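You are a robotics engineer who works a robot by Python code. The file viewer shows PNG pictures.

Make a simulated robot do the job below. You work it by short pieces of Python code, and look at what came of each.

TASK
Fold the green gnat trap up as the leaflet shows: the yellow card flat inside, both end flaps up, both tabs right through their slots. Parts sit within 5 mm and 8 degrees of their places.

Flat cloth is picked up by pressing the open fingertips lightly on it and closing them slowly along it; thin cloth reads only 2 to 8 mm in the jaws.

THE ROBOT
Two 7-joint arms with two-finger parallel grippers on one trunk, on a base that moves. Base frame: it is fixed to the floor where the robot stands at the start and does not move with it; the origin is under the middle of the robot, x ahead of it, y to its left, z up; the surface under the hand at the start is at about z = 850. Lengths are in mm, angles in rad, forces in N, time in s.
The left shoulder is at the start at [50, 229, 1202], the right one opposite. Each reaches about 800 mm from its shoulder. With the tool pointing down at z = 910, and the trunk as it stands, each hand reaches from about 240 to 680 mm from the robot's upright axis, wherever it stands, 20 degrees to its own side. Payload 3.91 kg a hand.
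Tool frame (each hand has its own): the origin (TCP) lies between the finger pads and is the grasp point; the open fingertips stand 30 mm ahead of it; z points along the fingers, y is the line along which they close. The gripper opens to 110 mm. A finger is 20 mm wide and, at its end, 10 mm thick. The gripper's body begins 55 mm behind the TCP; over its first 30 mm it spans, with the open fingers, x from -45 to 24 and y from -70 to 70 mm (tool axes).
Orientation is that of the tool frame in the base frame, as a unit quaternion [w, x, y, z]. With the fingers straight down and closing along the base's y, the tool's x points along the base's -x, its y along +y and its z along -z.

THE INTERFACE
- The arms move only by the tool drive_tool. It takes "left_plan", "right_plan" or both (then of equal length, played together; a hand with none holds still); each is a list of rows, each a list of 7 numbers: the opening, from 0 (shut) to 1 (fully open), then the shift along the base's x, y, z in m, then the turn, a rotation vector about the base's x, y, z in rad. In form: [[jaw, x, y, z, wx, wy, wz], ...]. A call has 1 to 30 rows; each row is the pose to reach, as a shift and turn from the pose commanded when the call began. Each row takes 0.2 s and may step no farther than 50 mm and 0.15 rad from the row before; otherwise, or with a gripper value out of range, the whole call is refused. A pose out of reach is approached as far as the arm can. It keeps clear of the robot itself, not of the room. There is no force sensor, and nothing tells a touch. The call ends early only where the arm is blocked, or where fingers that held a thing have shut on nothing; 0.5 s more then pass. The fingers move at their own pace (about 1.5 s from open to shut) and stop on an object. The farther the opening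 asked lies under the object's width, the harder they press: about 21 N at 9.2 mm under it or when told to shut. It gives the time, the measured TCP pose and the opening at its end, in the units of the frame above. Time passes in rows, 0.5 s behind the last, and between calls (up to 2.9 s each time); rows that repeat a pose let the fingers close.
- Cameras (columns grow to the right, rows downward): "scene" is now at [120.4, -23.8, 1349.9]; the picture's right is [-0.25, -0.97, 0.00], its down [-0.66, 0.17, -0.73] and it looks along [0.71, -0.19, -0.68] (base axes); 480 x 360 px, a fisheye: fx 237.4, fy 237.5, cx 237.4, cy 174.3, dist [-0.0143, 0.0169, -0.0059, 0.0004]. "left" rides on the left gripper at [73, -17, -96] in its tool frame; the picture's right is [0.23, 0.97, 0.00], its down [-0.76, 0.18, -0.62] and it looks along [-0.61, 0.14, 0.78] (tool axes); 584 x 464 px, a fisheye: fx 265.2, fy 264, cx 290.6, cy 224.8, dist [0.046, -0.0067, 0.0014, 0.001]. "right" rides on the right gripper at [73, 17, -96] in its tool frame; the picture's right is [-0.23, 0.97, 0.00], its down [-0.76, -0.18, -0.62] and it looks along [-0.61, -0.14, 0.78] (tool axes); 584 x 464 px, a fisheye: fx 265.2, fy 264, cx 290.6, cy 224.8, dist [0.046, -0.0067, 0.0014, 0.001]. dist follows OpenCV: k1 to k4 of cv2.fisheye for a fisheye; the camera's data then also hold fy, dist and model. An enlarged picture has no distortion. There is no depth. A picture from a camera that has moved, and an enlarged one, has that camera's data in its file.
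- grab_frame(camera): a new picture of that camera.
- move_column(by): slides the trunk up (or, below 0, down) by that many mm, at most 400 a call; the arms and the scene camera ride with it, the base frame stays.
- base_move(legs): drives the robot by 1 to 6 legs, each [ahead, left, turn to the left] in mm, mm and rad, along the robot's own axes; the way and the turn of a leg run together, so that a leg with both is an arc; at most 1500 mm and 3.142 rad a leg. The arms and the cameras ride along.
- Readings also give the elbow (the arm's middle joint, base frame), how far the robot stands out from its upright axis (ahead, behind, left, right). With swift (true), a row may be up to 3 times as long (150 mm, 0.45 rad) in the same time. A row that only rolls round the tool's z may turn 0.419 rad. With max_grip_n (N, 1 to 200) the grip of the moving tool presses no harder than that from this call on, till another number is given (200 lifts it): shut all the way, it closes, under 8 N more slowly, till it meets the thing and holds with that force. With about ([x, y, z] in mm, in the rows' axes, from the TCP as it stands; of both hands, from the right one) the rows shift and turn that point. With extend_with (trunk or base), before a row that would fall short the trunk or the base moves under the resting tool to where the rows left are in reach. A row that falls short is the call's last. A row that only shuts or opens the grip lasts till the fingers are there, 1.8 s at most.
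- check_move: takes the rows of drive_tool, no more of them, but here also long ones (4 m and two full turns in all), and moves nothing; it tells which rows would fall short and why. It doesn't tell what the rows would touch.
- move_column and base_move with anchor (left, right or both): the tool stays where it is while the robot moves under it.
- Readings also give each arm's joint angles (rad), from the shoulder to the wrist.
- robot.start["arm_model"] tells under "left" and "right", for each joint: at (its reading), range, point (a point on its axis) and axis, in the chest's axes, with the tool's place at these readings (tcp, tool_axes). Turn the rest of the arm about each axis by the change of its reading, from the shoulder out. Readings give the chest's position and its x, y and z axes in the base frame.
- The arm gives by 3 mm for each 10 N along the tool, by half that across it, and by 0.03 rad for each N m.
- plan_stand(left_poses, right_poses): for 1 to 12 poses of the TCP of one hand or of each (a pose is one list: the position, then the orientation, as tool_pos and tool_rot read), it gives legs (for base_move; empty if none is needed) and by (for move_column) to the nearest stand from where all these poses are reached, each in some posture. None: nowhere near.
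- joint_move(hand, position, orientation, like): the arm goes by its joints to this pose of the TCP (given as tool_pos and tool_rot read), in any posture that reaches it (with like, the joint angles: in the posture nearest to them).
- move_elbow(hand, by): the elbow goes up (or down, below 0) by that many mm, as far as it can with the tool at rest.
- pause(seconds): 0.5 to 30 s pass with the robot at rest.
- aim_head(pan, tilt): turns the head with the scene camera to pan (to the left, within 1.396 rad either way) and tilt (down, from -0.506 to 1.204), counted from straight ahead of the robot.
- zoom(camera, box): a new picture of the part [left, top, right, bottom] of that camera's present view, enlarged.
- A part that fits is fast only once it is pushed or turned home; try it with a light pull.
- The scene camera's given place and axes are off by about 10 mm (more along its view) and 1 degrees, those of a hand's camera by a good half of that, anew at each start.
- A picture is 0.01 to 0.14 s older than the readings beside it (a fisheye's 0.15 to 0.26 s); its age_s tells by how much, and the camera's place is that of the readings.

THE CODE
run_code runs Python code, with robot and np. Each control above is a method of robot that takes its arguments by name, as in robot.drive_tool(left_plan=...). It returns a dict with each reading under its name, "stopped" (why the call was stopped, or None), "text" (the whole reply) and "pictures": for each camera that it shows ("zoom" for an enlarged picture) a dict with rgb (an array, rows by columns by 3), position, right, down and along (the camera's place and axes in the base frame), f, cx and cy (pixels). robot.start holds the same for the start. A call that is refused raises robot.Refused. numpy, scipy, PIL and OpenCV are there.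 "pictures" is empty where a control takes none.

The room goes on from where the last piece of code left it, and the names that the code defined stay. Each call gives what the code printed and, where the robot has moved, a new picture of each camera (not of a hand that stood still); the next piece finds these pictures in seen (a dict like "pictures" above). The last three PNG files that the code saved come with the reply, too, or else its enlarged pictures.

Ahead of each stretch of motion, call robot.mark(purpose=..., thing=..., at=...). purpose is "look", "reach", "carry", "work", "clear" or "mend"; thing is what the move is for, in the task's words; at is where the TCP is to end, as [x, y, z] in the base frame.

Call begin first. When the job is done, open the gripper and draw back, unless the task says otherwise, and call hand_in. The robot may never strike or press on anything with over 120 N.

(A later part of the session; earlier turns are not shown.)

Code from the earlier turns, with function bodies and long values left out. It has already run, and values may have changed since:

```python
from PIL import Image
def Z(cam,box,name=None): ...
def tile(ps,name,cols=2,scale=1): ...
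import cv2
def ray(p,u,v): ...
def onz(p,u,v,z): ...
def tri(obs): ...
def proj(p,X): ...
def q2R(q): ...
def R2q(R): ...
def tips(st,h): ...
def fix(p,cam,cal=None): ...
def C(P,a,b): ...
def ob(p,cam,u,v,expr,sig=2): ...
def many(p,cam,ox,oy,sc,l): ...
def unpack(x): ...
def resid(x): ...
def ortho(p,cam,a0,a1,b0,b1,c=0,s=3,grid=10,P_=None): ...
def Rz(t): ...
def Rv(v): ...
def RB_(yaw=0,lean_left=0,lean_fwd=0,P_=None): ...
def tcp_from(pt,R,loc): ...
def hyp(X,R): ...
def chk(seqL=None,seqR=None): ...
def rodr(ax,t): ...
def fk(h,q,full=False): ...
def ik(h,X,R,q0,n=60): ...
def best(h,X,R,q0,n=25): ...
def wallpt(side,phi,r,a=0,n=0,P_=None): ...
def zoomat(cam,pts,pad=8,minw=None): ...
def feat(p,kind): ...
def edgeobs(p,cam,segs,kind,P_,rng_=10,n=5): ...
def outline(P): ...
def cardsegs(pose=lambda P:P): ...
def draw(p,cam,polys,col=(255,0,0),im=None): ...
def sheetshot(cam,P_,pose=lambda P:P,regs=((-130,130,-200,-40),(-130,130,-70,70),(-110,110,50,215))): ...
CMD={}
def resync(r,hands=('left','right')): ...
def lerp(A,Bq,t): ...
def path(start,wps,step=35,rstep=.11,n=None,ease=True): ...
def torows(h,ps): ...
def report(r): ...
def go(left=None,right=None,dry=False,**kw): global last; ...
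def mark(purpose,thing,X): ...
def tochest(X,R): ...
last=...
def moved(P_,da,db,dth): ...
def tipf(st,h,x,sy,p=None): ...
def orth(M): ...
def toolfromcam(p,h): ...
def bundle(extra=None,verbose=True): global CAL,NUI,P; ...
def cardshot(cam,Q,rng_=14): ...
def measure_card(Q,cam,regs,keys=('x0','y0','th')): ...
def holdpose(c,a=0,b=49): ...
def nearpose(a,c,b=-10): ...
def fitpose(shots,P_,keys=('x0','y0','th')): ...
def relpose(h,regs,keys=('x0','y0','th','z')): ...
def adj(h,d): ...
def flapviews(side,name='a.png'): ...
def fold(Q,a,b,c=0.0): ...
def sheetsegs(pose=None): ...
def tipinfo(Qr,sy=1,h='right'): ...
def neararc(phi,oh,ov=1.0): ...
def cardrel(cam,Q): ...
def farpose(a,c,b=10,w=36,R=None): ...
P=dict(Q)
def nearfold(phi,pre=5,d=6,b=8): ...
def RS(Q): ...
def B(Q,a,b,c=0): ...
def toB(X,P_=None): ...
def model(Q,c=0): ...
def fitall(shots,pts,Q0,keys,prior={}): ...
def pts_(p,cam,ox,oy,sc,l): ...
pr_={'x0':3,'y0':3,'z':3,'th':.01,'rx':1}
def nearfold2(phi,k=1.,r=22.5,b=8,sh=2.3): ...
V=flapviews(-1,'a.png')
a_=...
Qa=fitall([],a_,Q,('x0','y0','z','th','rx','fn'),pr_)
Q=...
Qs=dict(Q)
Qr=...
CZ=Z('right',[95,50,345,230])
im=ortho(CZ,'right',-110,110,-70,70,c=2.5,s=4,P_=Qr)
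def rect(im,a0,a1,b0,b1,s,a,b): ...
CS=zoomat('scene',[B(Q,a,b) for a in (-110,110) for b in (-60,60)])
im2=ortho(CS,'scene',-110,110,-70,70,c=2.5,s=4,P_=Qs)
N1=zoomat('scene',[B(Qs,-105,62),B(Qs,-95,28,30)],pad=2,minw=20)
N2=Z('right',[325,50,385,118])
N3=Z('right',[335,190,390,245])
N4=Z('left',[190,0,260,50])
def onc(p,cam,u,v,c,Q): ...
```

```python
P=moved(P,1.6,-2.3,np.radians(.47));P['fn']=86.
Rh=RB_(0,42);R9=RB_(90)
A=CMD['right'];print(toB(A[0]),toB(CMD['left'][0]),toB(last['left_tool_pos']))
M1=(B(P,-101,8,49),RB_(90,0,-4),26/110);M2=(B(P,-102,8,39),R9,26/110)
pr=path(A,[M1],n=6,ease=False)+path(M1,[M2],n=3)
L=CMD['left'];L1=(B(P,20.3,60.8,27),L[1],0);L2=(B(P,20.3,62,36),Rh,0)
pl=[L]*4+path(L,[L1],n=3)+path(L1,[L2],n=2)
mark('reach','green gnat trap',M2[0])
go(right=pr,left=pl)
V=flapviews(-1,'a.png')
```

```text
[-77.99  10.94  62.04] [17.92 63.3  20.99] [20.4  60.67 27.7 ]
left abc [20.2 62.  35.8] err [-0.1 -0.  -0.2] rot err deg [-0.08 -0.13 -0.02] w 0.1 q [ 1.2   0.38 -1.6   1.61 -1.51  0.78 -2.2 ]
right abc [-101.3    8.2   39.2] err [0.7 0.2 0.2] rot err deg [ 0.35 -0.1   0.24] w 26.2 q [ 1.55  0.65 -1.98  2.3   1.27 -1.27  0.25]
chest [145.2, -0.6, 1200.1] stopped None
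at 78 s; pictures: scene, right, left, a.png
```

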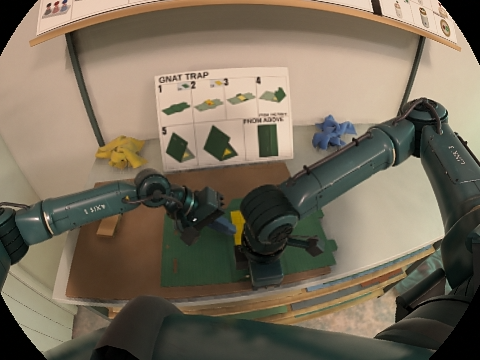

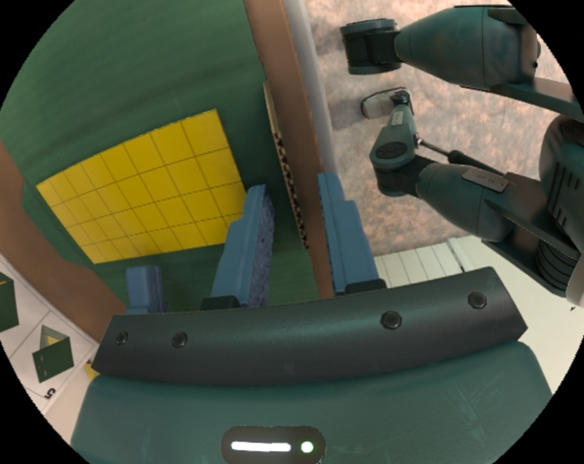

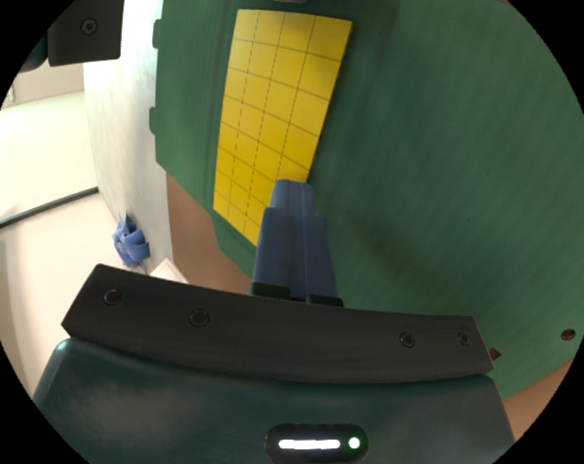

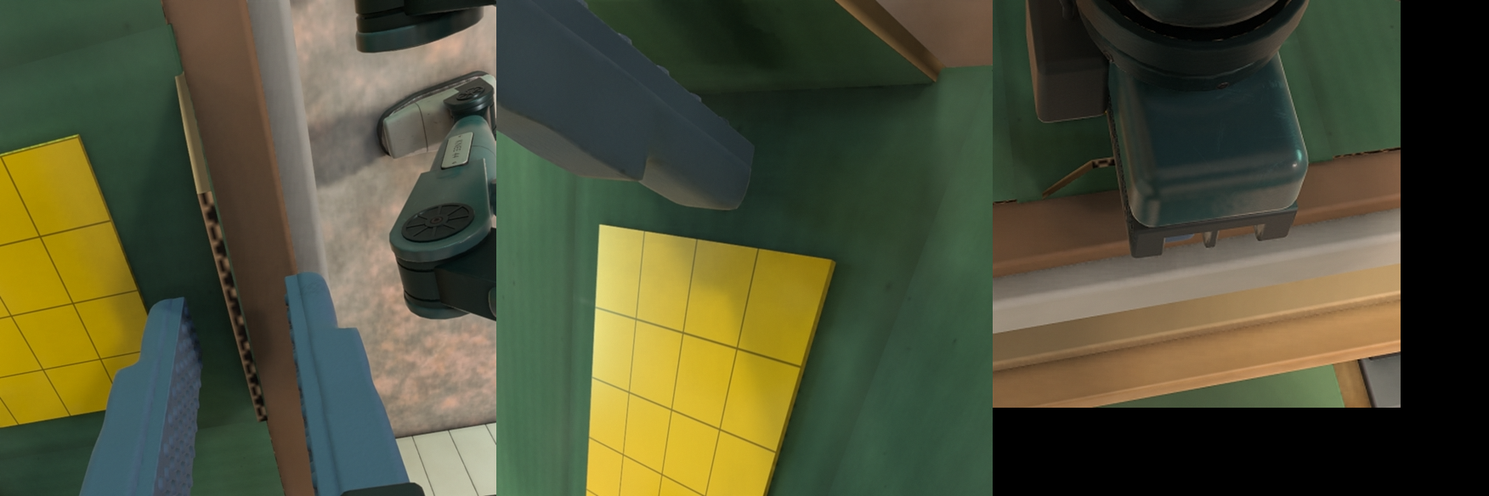

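```python
Rt=RB_(0,32,20)
def tippose(c,a,b=95): return (tcp_from(B(P,a,b,c),Rt,[-10,10,30]),Rt,0.0)
M3=(B(P,-163,8,39),R9,26/110)
pr=path(CMD['right'],[(B(P,-112.5,8,39),R9,26/110)],n=3)+path((B(P,-112.5,8,39),R9,26/110),[M3],n=9)
pl=path(CMD['left'],[tippose(14,-30,75),tippose(6,-145)],n=12)
mark('carry','green gnat trap',M3[0])
if go(right=pr,left=pl):
    Q=moved(P,-50,0,0)
    for it in range(3):
        s1,ims=sheetshot('scene',Q);Q=fitall([s1],[],Q,('x0','y0','th'))
    tile(ims,'a.png',3,.8)
```

```text
left abc [-145.9  102.9   38.8] err [-1.8 -0.3  0.7] rot err deg [-0.04 -0.05  0.26] w 0.1 q [ 1.24  0.52 -1.72  2.03 -1.47  0.98 -1.99]
right abc [-161.2    7.7   38.8] err [ 1.8 -0.3 -0.2] rot err deg [ 0.35 -0.1   0.24] w 26.2 q [ 1.49  0.59 -2.    2.47  1.15 -1.33  0.49]
chest [145.1, -0.5, 1200.0] stopped None
fit: origin [-48.4  -1.8   0. ] yaw 0.13 {'rx': 0.0, 'ry': 0.0, 'fn': 86.0, 'ff': 0.0, 'wt': 0.0, 'ws': 0.0} res 0.36 5.0 48
fit: origin [-48.5  -1.8   0. ] yaw 0.11 {'rx': 0.0, 'ry': 0.0, 'fn': 86.0, 'ff': 0.0, 'wt': 0.0, 'ws': 0.0} res 0.38 1.2 49
fit: origin [-48.5  -1.8   0. ] yaw 0.11 {'rx': 0.0, 'ry': 0.0, 'fn': 86.0, 'ff': 0.0, 'wt': 0.0, 'ws': 0.0} res 0.37 1.1 49
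at 80 s; pictures: scene, right, left, a.png
```

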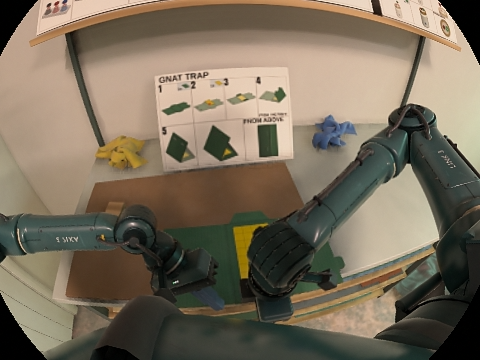

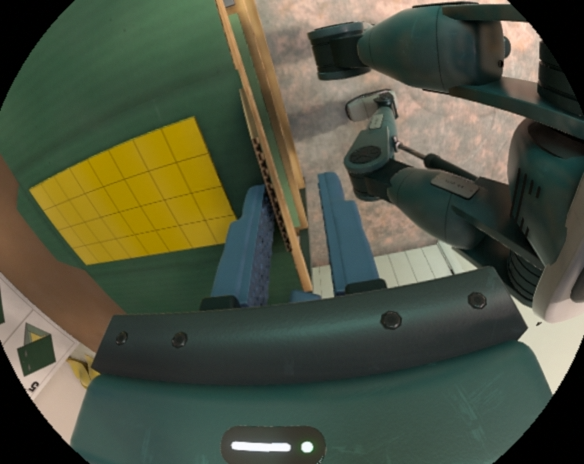

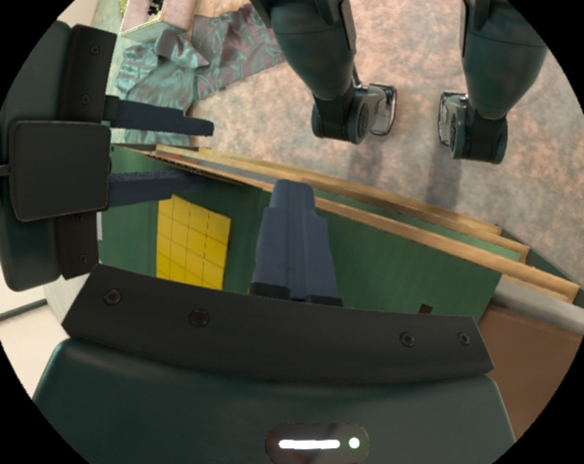

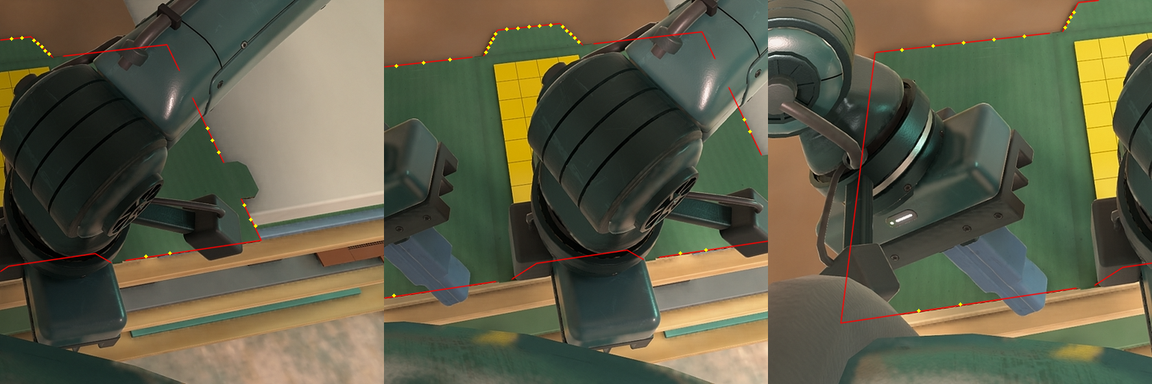

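```python
P=dict(Q);Rf=RB_(90,0,5);Rt=RB_(0,32,20);Rh=RB_(0,42)
A=CMD['right']
pr=path(A,[(B(P,-108,9,48),A[1],A[2]),(B(P,-106,8,68),A[1],A[2]),(B(P,-70,2,74),A[1],.3),farpose(86,16,0,60),farpose(92,6,0,60)],step=20)+[farpose(92,3.5,0,60)]
mark('mend','yellow card',pr[-1][0])
go(right=pr)
Qr,i2=relpose('right',((90,135,-90,70),(-105,-90,-150,60)));tipinfo(Qr,-1)
def cardortho(cam,Q,box=None):
    p=zoomat(cam,[B(Q,a,b) for a in (-105,105) for b in (-55,55)]) if box is None else Z(cam,box)
    return rect(ortho(p,cam,-110,110,-70,70,c=2.7,s=4,P_=Q),-110,110,-70,70,4,80,42.5)
s1,ims=sheetshot('scene',P);Qs=fitall([s1],[],P,('x0','y0','th'))
tile([cardortho('right',Qr),cardortho('scene',Qs)],'a.png',2)
```

```text
left abc [-96.8 104.9  38.8] err [-1.3 -0.4  0.7] rot err deg [-0.06  0.06  0.24] w 0.1 q [ 1.23  0.52 -1.72  2.03 -1.47  0.98 -2.  ]
right abc [65.3 -0.4 36.5] err [ 0.6 -0.4  0.5] rot err deg [ 0.18 -0.11  0.35] w 58.8 q [ 1.55  0.65 -1.91  1.86  1.54 -1.26 -0.26]
chest [145.3, 0.1, 1201.3] stopped None
right tcp in sheet by cam [66.25 -0.11 37.17] cmd [64.73 -0.   36.  ] read [65.29 -0.38 36.5 ] sheet [-1.1  -0.38  0.3 ] 0.02 0.4 24
tip edge [93.02  0.08  4.8 ] cmd [92.  -0.   3.5] {'fn': 86.0, 'ff': 0.0, 'wt': 0.0, 'ws': 0.0}
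fit: origin [-0.3  0.   0. ] yaw 0.04 {'rx': 0.0, 'ry': 0.0, 'fn': 86.0, 'ff': 0.0, 'wt': 0.0, 'ws': 0.0} res 0.48 1.2 64
at 83 s; pictures: scene, right, a.png
```

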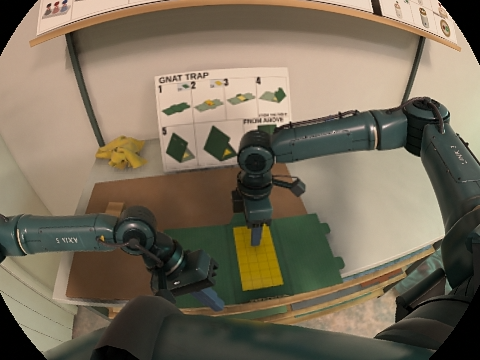

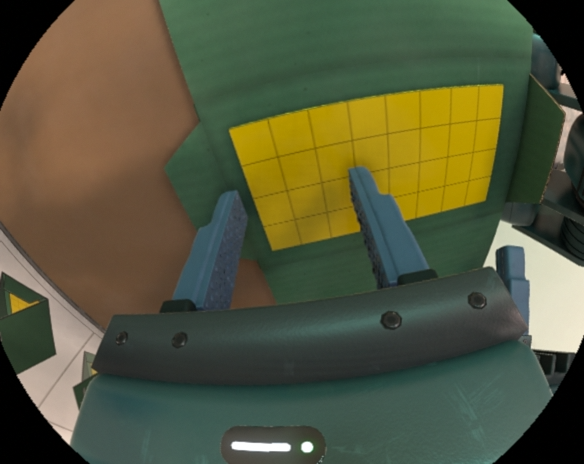

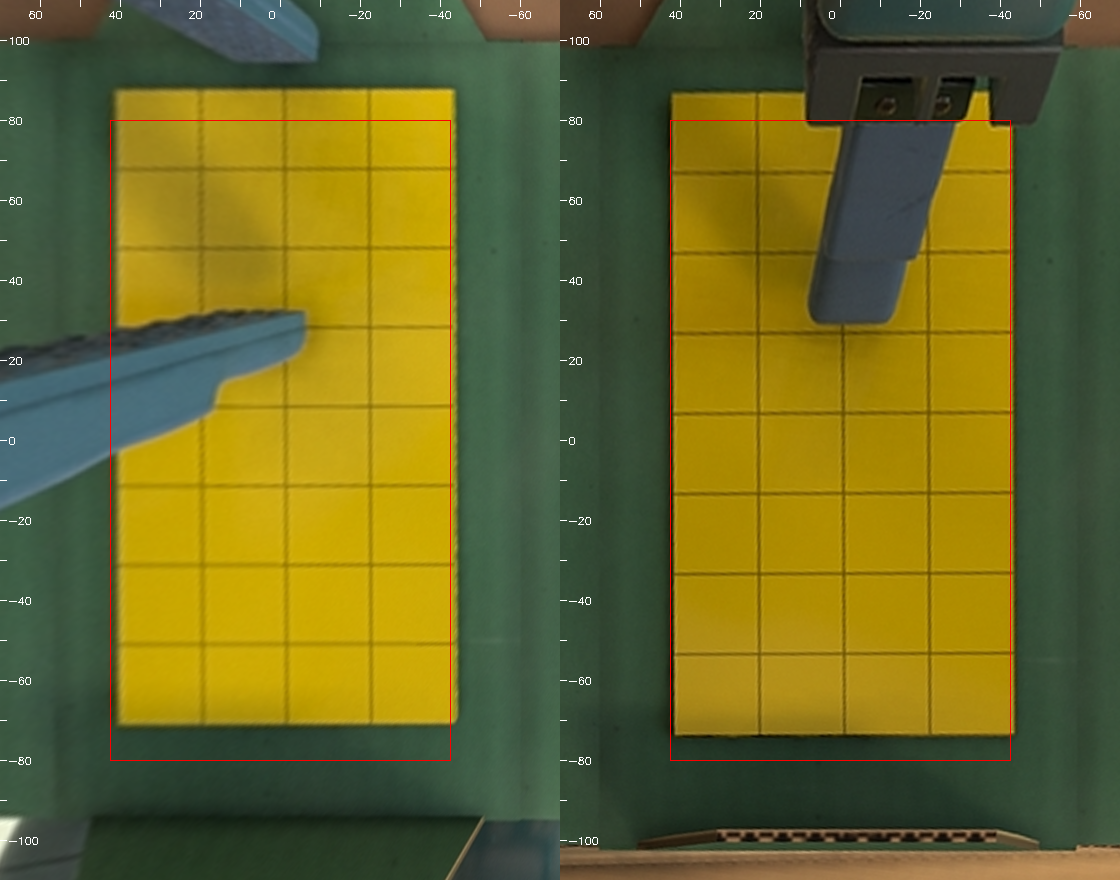

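```python
N1=zoomat('scene',[B(Qs,-105,62),B(Qs,-95,-62,30)],pad=1,minw=20)
N2=Z('right',[490,65,584,215])
Image.fromarray(N1['rgb']).resize((1440,1440),Image.BICUBIC).crop((0,450,1440,1000)).save('a.png')
Image.fromarray(N2['rgb']).save('b.png')
```

```text
at 83 s; pictures: a.png, b.png
```

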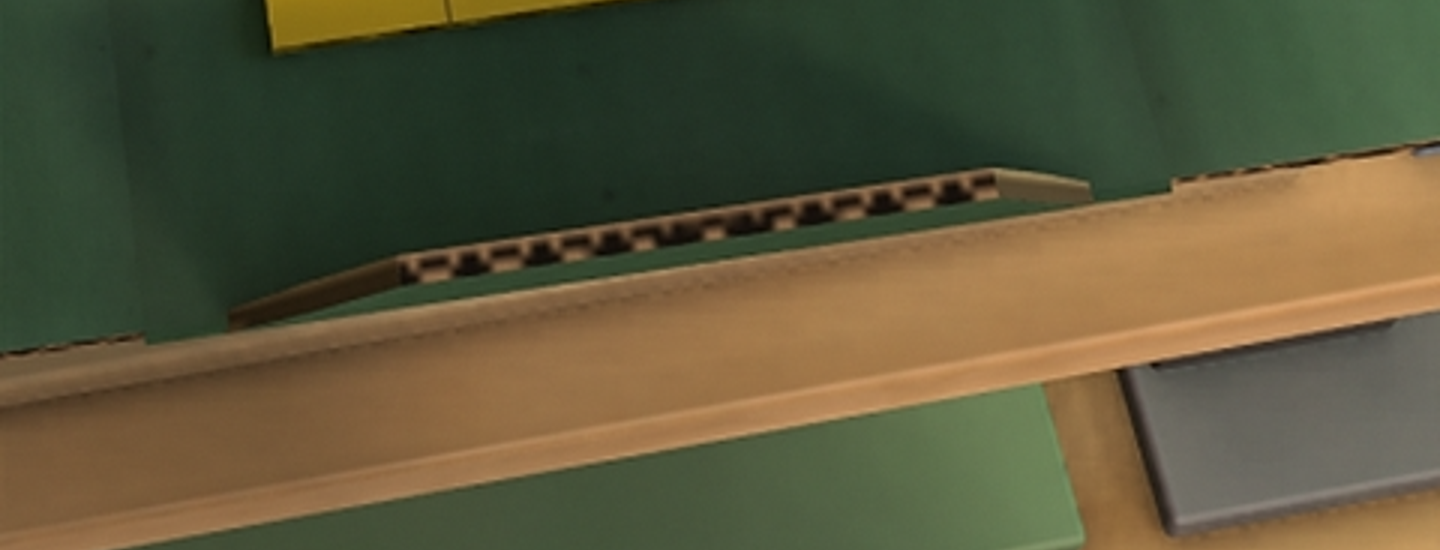

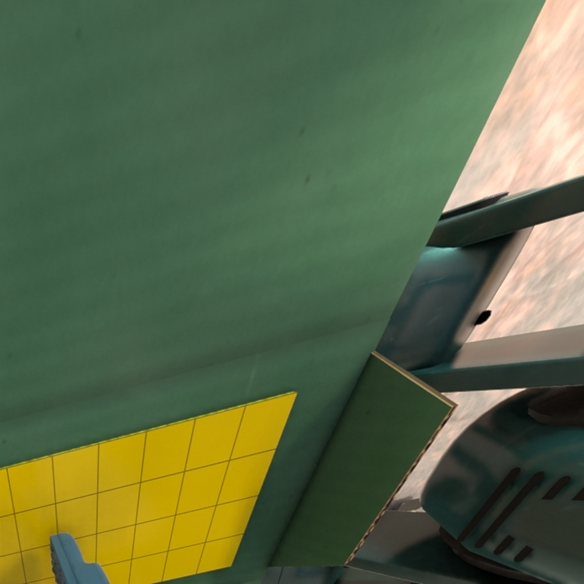

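```python
for nm,u,v,c in [('in base',228,313,0),('out base',229,331,0),('in top',398,256,28.5),('out top',401,285,28.5),('in top',996,168,28.5),('out top',1001,198,28.5),('in base',1088,183,0),('wall edge',145,334,0),('wall edge',1172,178,0)]:
    print('scene',nm,onc(N1,'scene',(u+.5)/3-.5,(v+450+.5)/3-.5,c,Qs))
print(toB(fix(N1,'scene')['position']))
```

```text
scene in base [-99.81  50.51   0.  ]
scene out base [-101.62   50.65    0.  ]
scene in top [-104.88   32.98   28.5 ]
scene out top [-107.67   33.14   28.5 ]
scene in top [-104.96  -33.32   28.5 ]
scene out top [-107.92  -33.     28.5 ]
scene in base [-99.65 -50.25   0.  ]
scene wall edge [-100.67   60.1     0.  ]
scene wall edge [-100.42  -60.07    0.  ]
[-234.6    73.31  474.94]
at 83 s; pictures: none, as the robot has not moved
```

```python
def strip(p,Q,s=-1,c=28.5,cam='scene'):
    a0,a1=(-118,-92) if s<0 else (86,118)
    return ortho(p,cam,a0,a1,-62,62,c=c,s=10,grid=5,P_=Q)
S=[strip(V[2],moved(P,48.5,1.8,-0.002)),strip(N1,Qs)]
for t in (5,15):
    last=robot.pause(seconds=t)
    s1,ims=sheetshot('scene',P);Qs=fitall([s1],[],P,('x0','y0','th'))
    N=zoomat('scene',[B(Qs,-105,62),B(Qs,-95,-62,30)],pad=1,minw=20);S.append(strip(N,Qs))
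tile(S,'a.png',1)
```

```text
fit: origin [-0.3  0.   0. ] yaw 0.05 {'rx': 0.0, 'ry': 0.0, 'fn': 86.0, 'ff': 0.0, 'wt': 0.0, 'ws': 0.0} res 0.46 1.2 64
fit: origin [-0.3  0.   0. ] yaw 0.04 {'rx': 0.0, 'ry': 0.0, 'fn': 86.0, 'ff': 0.0, 'wt': 0.0, 'ws': 0.0} res 0.43 1.1 64
at 103 s; pictures: scene, a.png
```

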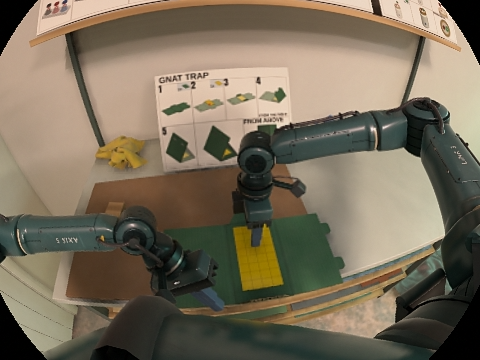

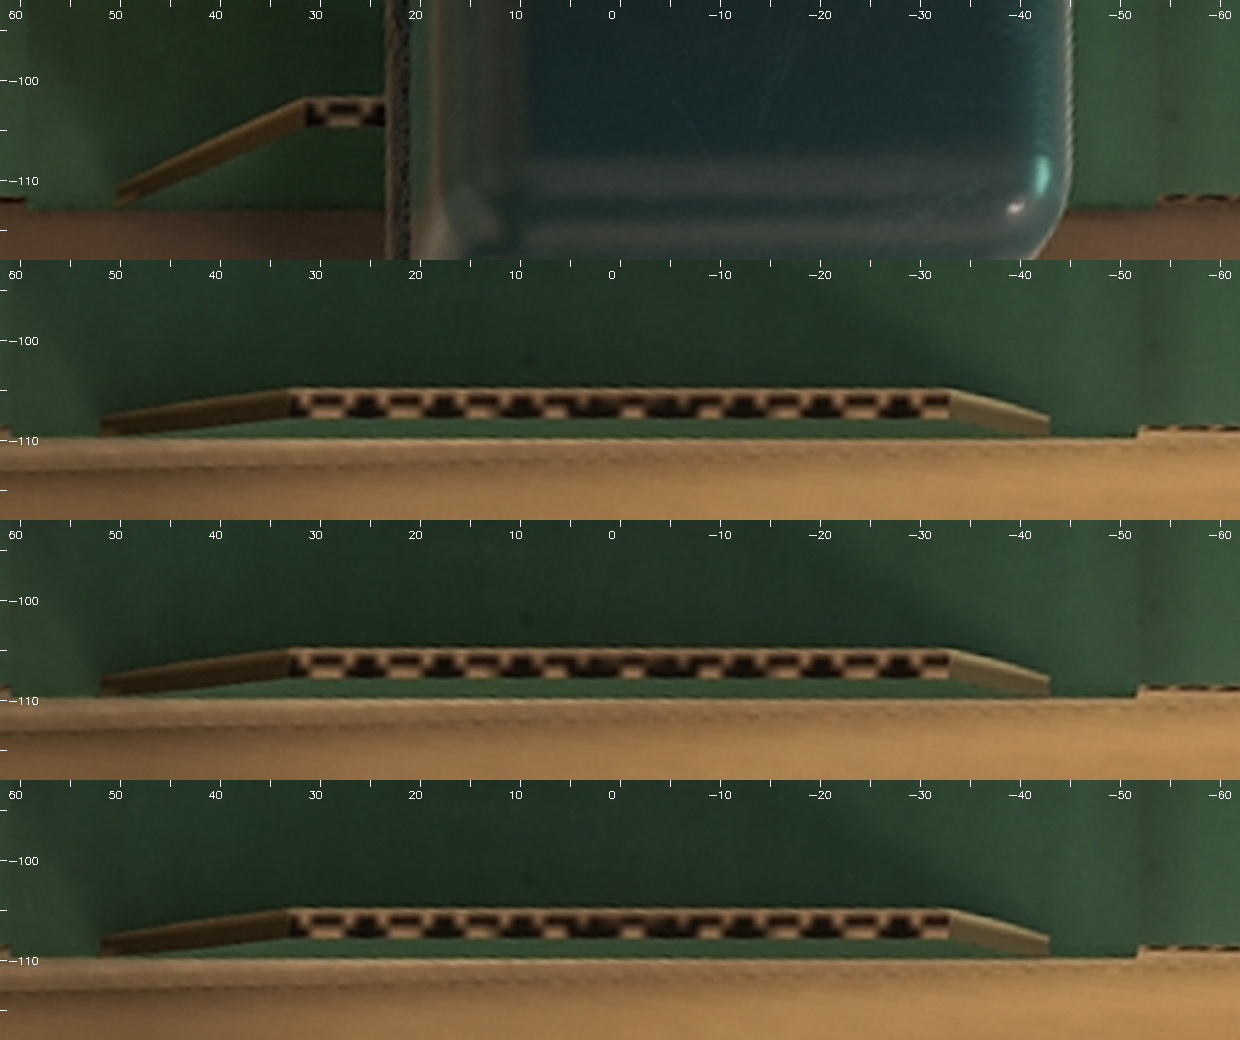

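```python
P=dict(Qs);P['fn']=79.6
pr=[farpose(92,1.8,0,60),farpose(91,.9,0,60)]+path(farpose(91,.9,0,60),[farpose(78.2,.9,0,60)],n=5)
mark('mend','yellow card',pr[-1][0])
go(right=pr)
s1,ims=sheetshot('scene',P);Qs=fitall([s1],[],P,('x0','y0','th'))
Qr,i2=relpose('right',((90,135,-90,70),(-105,-90,-150,60)));tipinfo(Qr,-1)
tile([cardortho('right',Qr),cardortho('scene',Qs)],'a.png',2)
```

```text
left abc [-96.5 104.9  38.7] err [-1.4 -0.4  0.6] rot err deg [-0.06  0.06  0.24] w 0.1 q [ 1.23  0.52 -1.72  2.03 -1.47  0.98 -2.  ]
right abc [51.  -1.  33.6] err [ 0.1 -1.   0.2] rot err deg [ 0.17 -0.1   0.25] w 58.8 q [ 1.54  0.66 -1.91  1.91  1.52 -1.26 -0.21]
chest [145.3, 0.1, 1201.3] stopped None
fit: origin [-0.4  0.2  0. ] yaw 0.02 {'rx': 0.0, 'ry': 0.0, 'fn': 79.6, 'ff': 0.0, 'wt': 0.0, 'ws': 0.0} res 0.39 1.4 59
right tcp in sheet by cam [52.77 -0.2  33.92] cmd [50.93  0.02 33.4 ] read [51.04 -1.03 33.6 ] sheet [-0.84 -0.47 -0.17] -0.03 0.27 23
tip edge [79.51 -0.    1.53] cmd [78.2  0.   0.9] {'fn': 79.6, 'ff': 0.0, 'wt': 0.0, 'ws': 0.0}
at 105 s; pictures: scene, right, a.png
```

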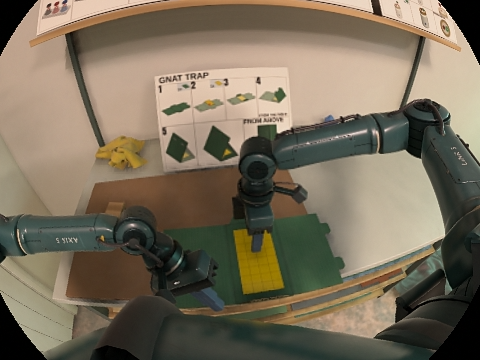

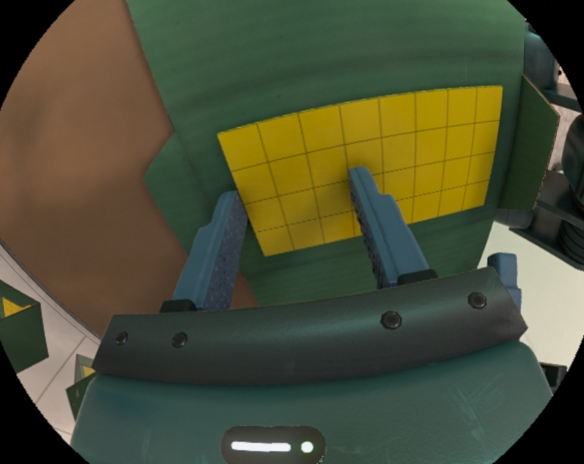

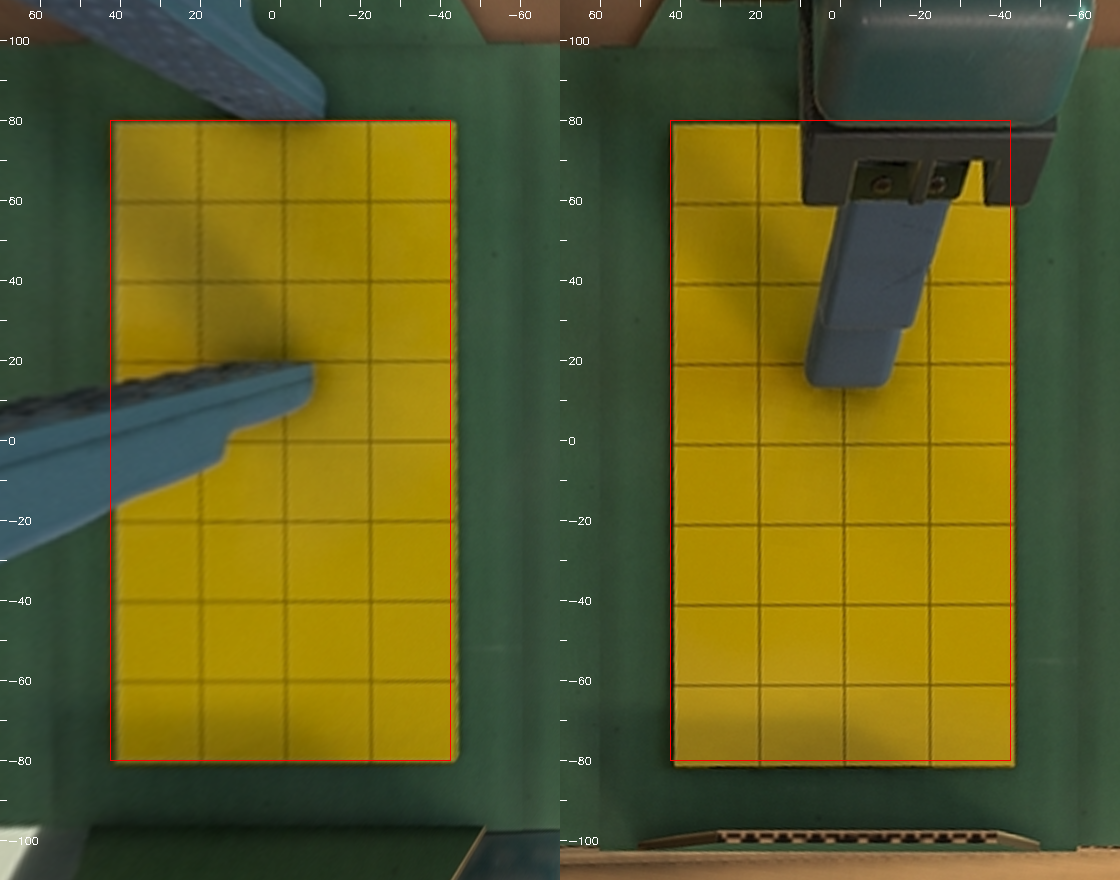

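```python
P=dict(Qs);P['fn']=79.6
def farp(a,c,th,b=5,w=60): return farpose(a,c,b,w,RB_(90,0,th))
pr=[farp(81,3,5,0)]+path(farp(81,3,5,0),[farp(95,16,12,2),farp(135,14,37),farp(140,3.2,40)],n=10)
L1=tippose(0,-92,97)
pl=path(CMD['left'],[L1],n=5)+[L1]*4+path(L1,[tippose(-5.5,-92,97)],n=6)
pl=[CMD['left']]*5+path(CMD['left'],[L1],n=4)+path(L1,[tippose(-5.5,-92,97)],n=6)
mark('reach','far end flap',pr[-1][0])
if go(right=pr,left=pl):
    V=flapviews(1,'a.png')
```

```text
left abc [-92.1 104.7  27.6] err [-1.  -0.5  1. ] rot err deg [-0.06  0.06  0.13] w 0.1 q [ 1.22  0.51 -1.74  1.99 -1.46  0.96 -2.03]
right abc [134.8   3.9  45.3] err [-1.5 -1.1 -0.2] rot err deg [ 0.07 -0.01 -0.02] w 58.8 q [ 1.41  0.29 -1.81  0.87  2.08 -1.8  -0.88]
chest [145.2, 0.1, 1201.4] stopped None
at 108 s; pictures: scene, right, left, a.png
```

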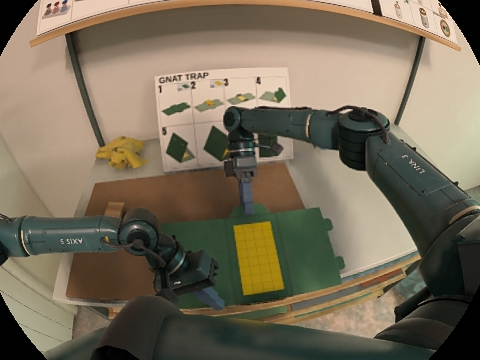

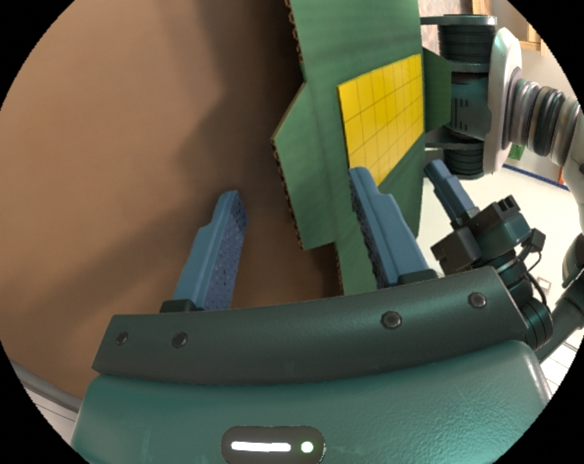

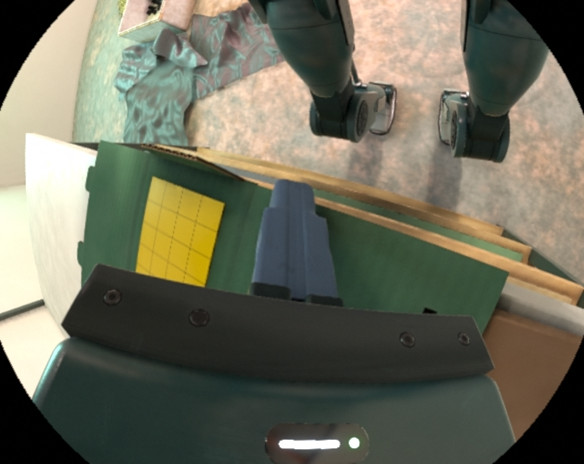

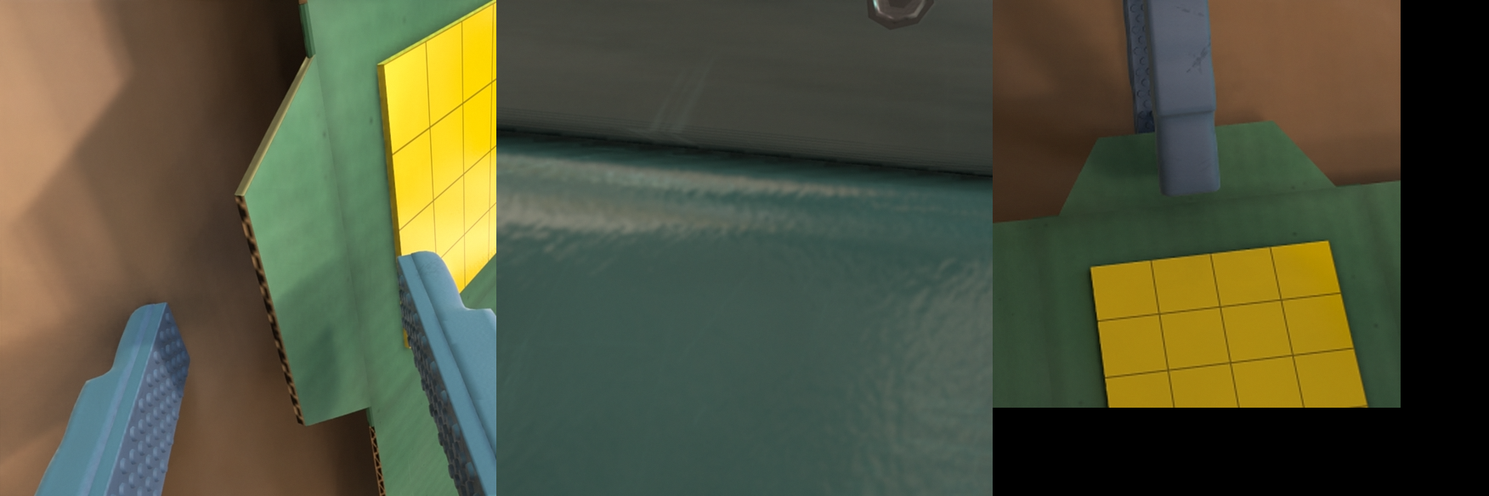

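```python
qr=fix(V[0],'right');qs=fix(V[2],'scene')
for (u,v),(u2,v2) in [((244,197),(1272,121)),((305,426),(1098,139))]:
    X,e=tri([(qr,u/.85,v/.85),(qs,u2/.85-1168,v2/.85)]);print(toB(X),e)
X,R=toolfromcam(V[0],'right');print('E',toB(X+R@[0,-29.4,30]),toB(np.array(last['right_tool_pos'])+R@[0,-29.4,30]))
```

```text
[126.35 -32.96  34.87] [0.4, 0.4]
[126.48  32.69  34.93] [0.4, 0.4]
E [138.31   5.75   4.23] [138.16   3.9    3.43]
at 108 s; pictures: none, as the robot has not moved
```

```python
pr=path(CMD['right'],[farp(125.5,2.5,40)],n=4)
L=CMD['left'];L1=tippose(1,-92,97);L2=tippose(14,-80,92)
pl=[L]*2+path(L,[L1],n=7,ease=False)+path(L1,[L2,holdpose(16,-8,53),holdpose(8,0,48.5)],n=9)
mark('work','far end flap',pr[-1][0])
if go(right=pr,left=pl):
    V=flapviews(1,'a.png')
```

```text
left abc [-0.7 61.2 38.2] err [-0.7  0.1  1.2] rot err deg [-0.21 -0.04 -0.16] w 0.1 q [ 1.2   0.46 -1.67  1.88 -1.75  0.72 -1.91]
right abc [123.1   5.7  45.5] err [1.3 0.7 0.7] rot err deg [ 0.08 -0.46  0.01] w 58.5 q [ 1.41  0.33 -1.8   0.97  2.08 -1.77 -0.83]
chest [145.3, 0.0, 1201.4] stopped None
at 112 s; pictures: scene, right, left, a.png
```

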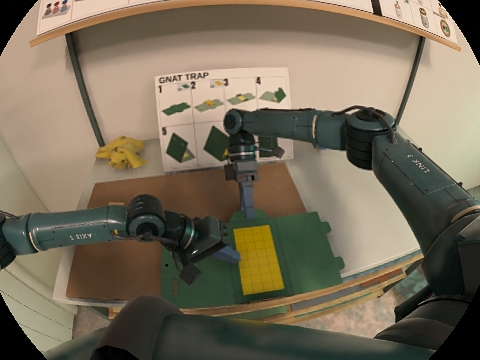

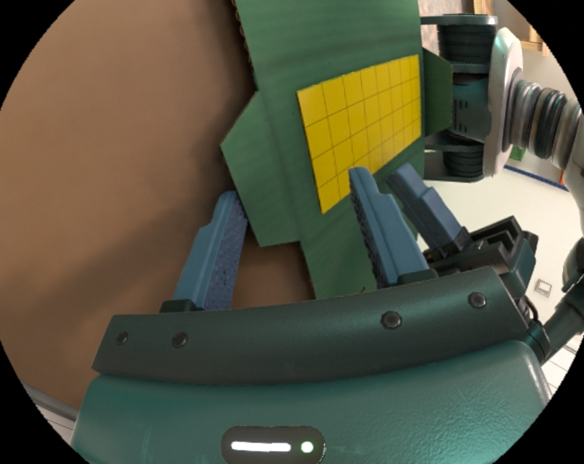

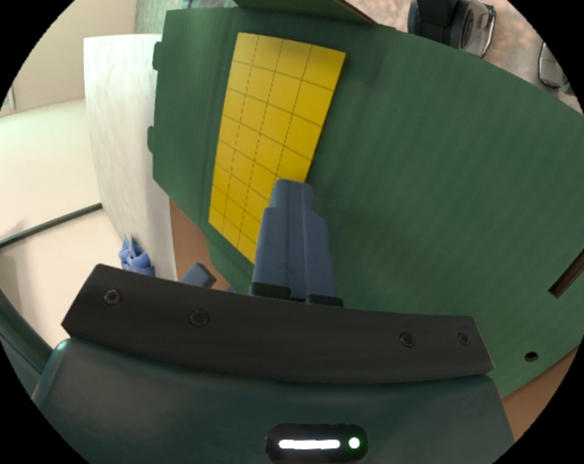

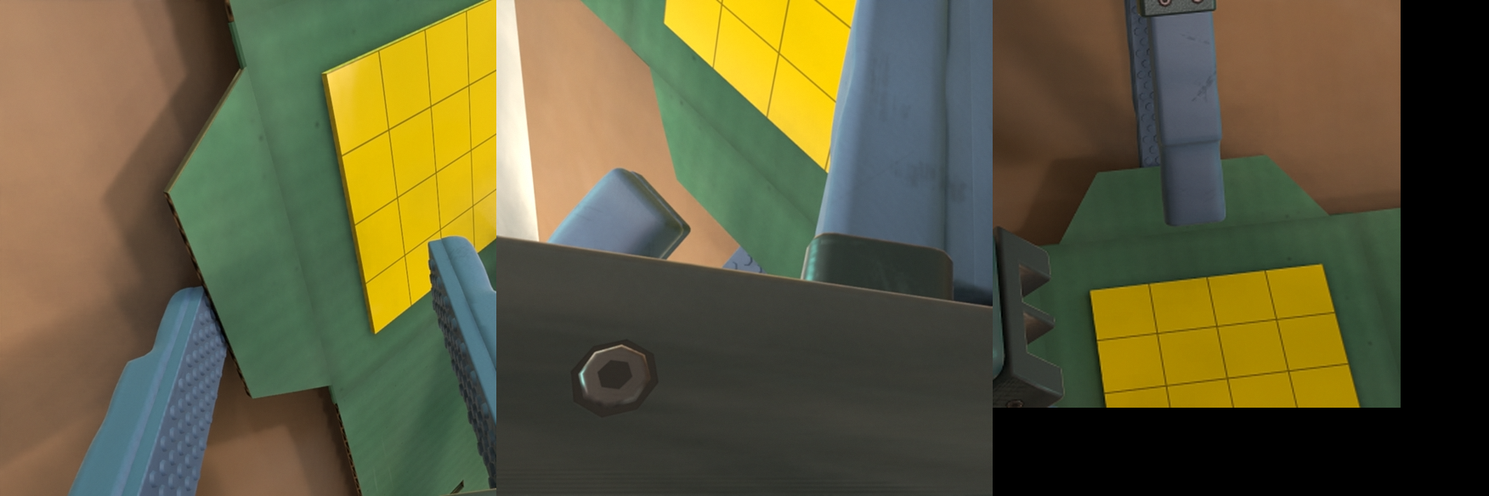

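```python
qr=fix(V[0],'right');qs=fix(V[2],'scene')
for (u,v),(u2,v2) in [((169,193),(1266,155)),((252,398),(1098,173))]:
    X,e=tri([(qr,u/.85,v/.85),(qs,u2/.85-1168,v2/.85)]);print(toB(X),e)
X,R=toolfromcam(V[0],'right');print('E',toB(X+R@[0,-29.4,30]),toB(np.array(last['right_tool_pos'])+R@[0,-29.4,30]))
E1=Z('right',[205,165,265,225]);E2=Z('left',[245,130,345,230]);tile([E1,E2],'a.png',2)
```

```text
[130.47 -33.05   9.88] [0.6, 0.6]
[130.67  32.76  10.15] [0.9, 0.9]
E [128.05   5.94   3.94] [126.66   5.74   3.65]
at 112 s; pictures: a.png
```

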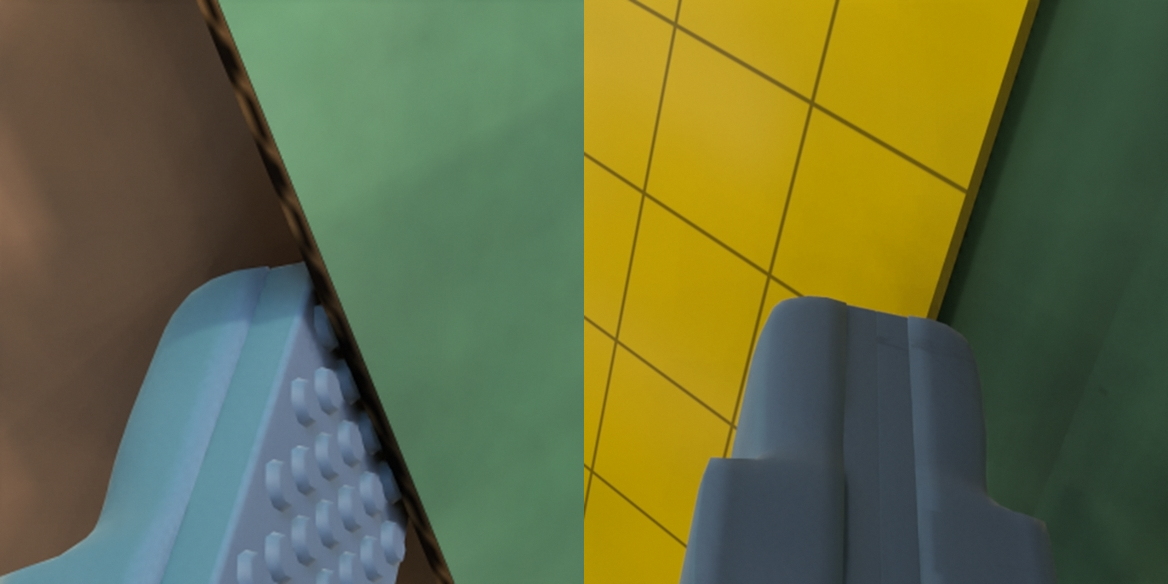

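```python
def farfold(phi,th,k=1.,r=22.5,sh=1.2,b=5):
    f=np.radians(phi)
    return farp(100.2-sh+r*np.cos(f)-(k*4.8-1.5)*np.sin(f),-1.0+r*np.sin(f)+(k*1.6-1.5)*np.cos(f),th,b)
pl=[holdpose(c,0,48.5) for c in (4,1,-1.5,-4,-6.5,-8.5)]
pr=[farp(125.5,2.5,40)]*2+[farp(124.5,2.6,40),farp(123,3,40),farp(121.5,3.8,40),farp(120.3,4.8,40),farp(118.3,7.3,40),farp(115.3,11.3,40),farfold(48,39,1,24),farfold(60,36,1,23.5),farfold(74,32,1,23),farfold(88,28),farfold(102,24),farfold(114,20)]
mark('work','far end flap',pr[-1][0])
if go(right=pr,left=pl):
    V=flapviews(1,'a.png')
```

```text
left abc [-1.1 60.7 26.9] err [-1.1 -0.4  6.4] rot err deg [-0.85  0.02 -0.35] w 0.1 q [ 1.17  0.46 -1.68  1.86 -1.75  0.69 -1.95]
right abc [68.5  4.7 57.9] err [-0.4 -0.3 -0.1] rot err deg [ 0.22 -0.59  0.05] w 59.2 q [ 1.53  0.59 -1.83  1.65  1.83 -1.42 -0.45]
chest [144.7, -1.1, 1201.1] stopped None
at 115 s; pictures: scene, right, left, a.png
```

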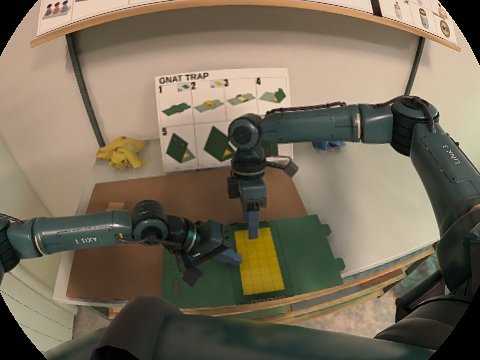

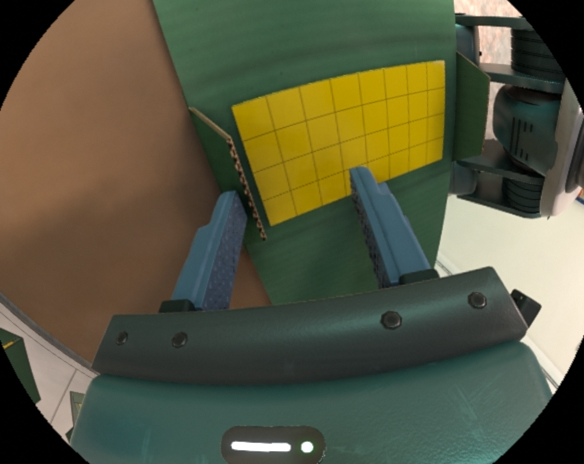

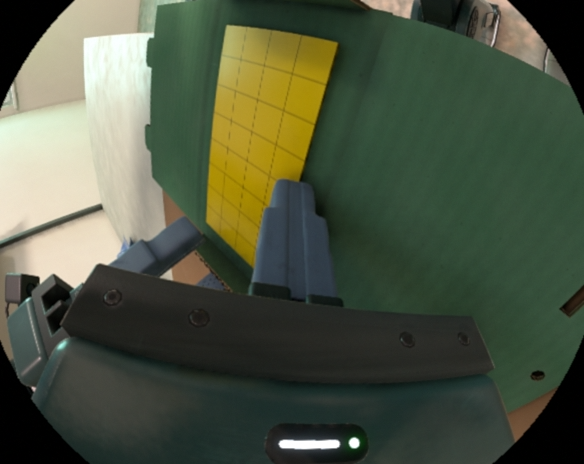

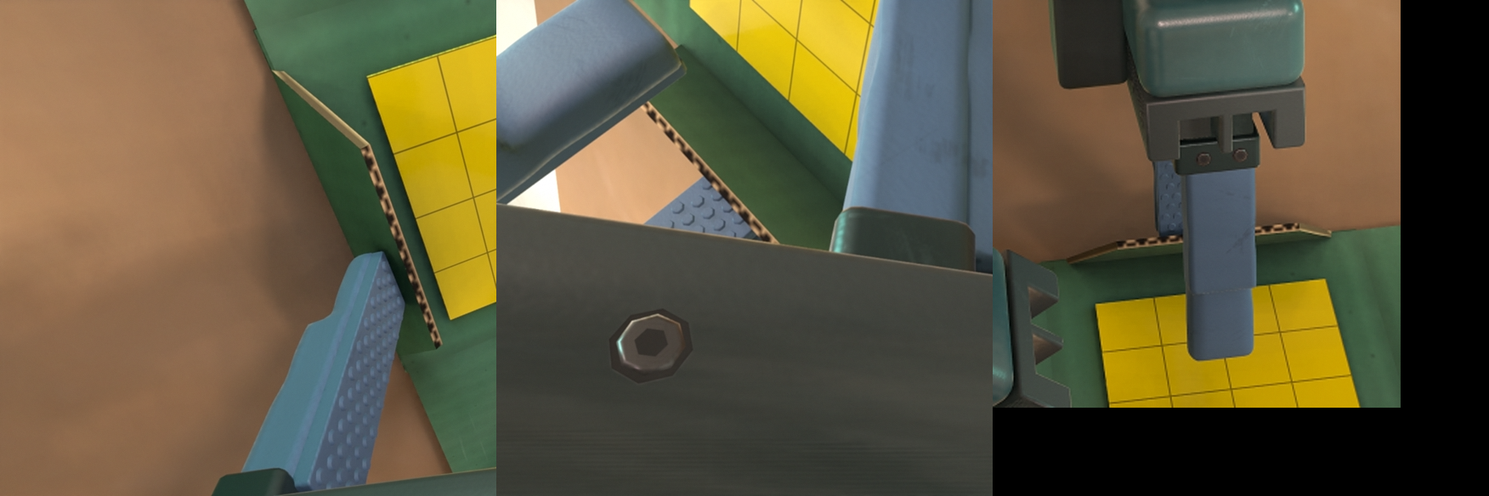

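```python
P['ff']=120.
s1,ims=sheetshot('scene',P);Qs=fitall([s1],[],P,('x0','y0','th'));sh=float(-toB(B(Qs,0,0))[0]);sh=np.clip(sh,-2,3)-.5
pr=[farfold(128,18,1,22.5,sh),farfold(143,16,1,22.5,sh),farfold(156,15,1,22,sh),farfold(166,14,1,22,sh),farfold(172,14,1,22,sh)]
mark('work','far end flap',pr[-1][0])
go(right=pr)
V1=flapviews(1,'a.png')
X,R=toolfromcam(V1[0],'right');print('E',toB(X+R@[0,-29.4,30],Qs),toB(np.array(last['right_tool_pos'])+R@[0,-29.4,30],Qs))
robot.pause(seconds=2)
pr=[farfold(162,14,.8,22,sh),farfold(145,14,.5,22.5,sh),farfold(124,14,.3,22.5,sh),farfold(103,14,.1,22.5,sh),farfold(86,14,0,23,sh),farfold(72,14,0,26,sh)]
mark('clear','far end flap',pr[-1][0])
go(right=pr)
V=flapviews(1,'b.png')
```

```text
fit: origin [-1.4 -1.   0. ] yaw -0.54 {'rx': 0.0, 'ry': 0.0, 'fn': 79.6, 'ff': 120.0, 'wt': 0.0, 'ws': 0.0} res 0.49 3.0 76
left abc [-1.1 60.7 27. ] err [-1.1 -0.4  6.5] rot err deg [-0.83 -0.09 -0.31] w 0.1 q [ 1.19  0.46 -1.7   1.86 -1.74  0.68 -1.94]
right abc [53.8  5.2 40.9] err [-1.4  0.2  2.6] rot err deg [-0.09 -0.55  0.09] w 59.7 q [ 1.56  0.61 -1.9   1.78  1.72 -1.31 -0.34]
chest [143.0, -0.5, 1201.0] stopped None
E [77.15  6.16  4.98] [76.69  6.98  4.83]
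left abc [-1.2 60.3 28.2] err [-1.2 -0.8  7.7] rot err deg [-0.84 -0.05 -0.21] w 0.1 q [ 1.19  0.46 -1.7   1.86 -1.74  0.68 -1.94]
right abc [86.2  5.4 60. ] err [-0.7  0.4  0.4] rot err deg [-0.02 -0.46  0.08] w 61.0 q [ 1.57  0.58 -1.86  1.66  1.77 -1.38 -0.43]
chest [144.4, -0.8, 1199.0] stopped None
at 121 s; pictures: scene, right, a.png, b.png
```

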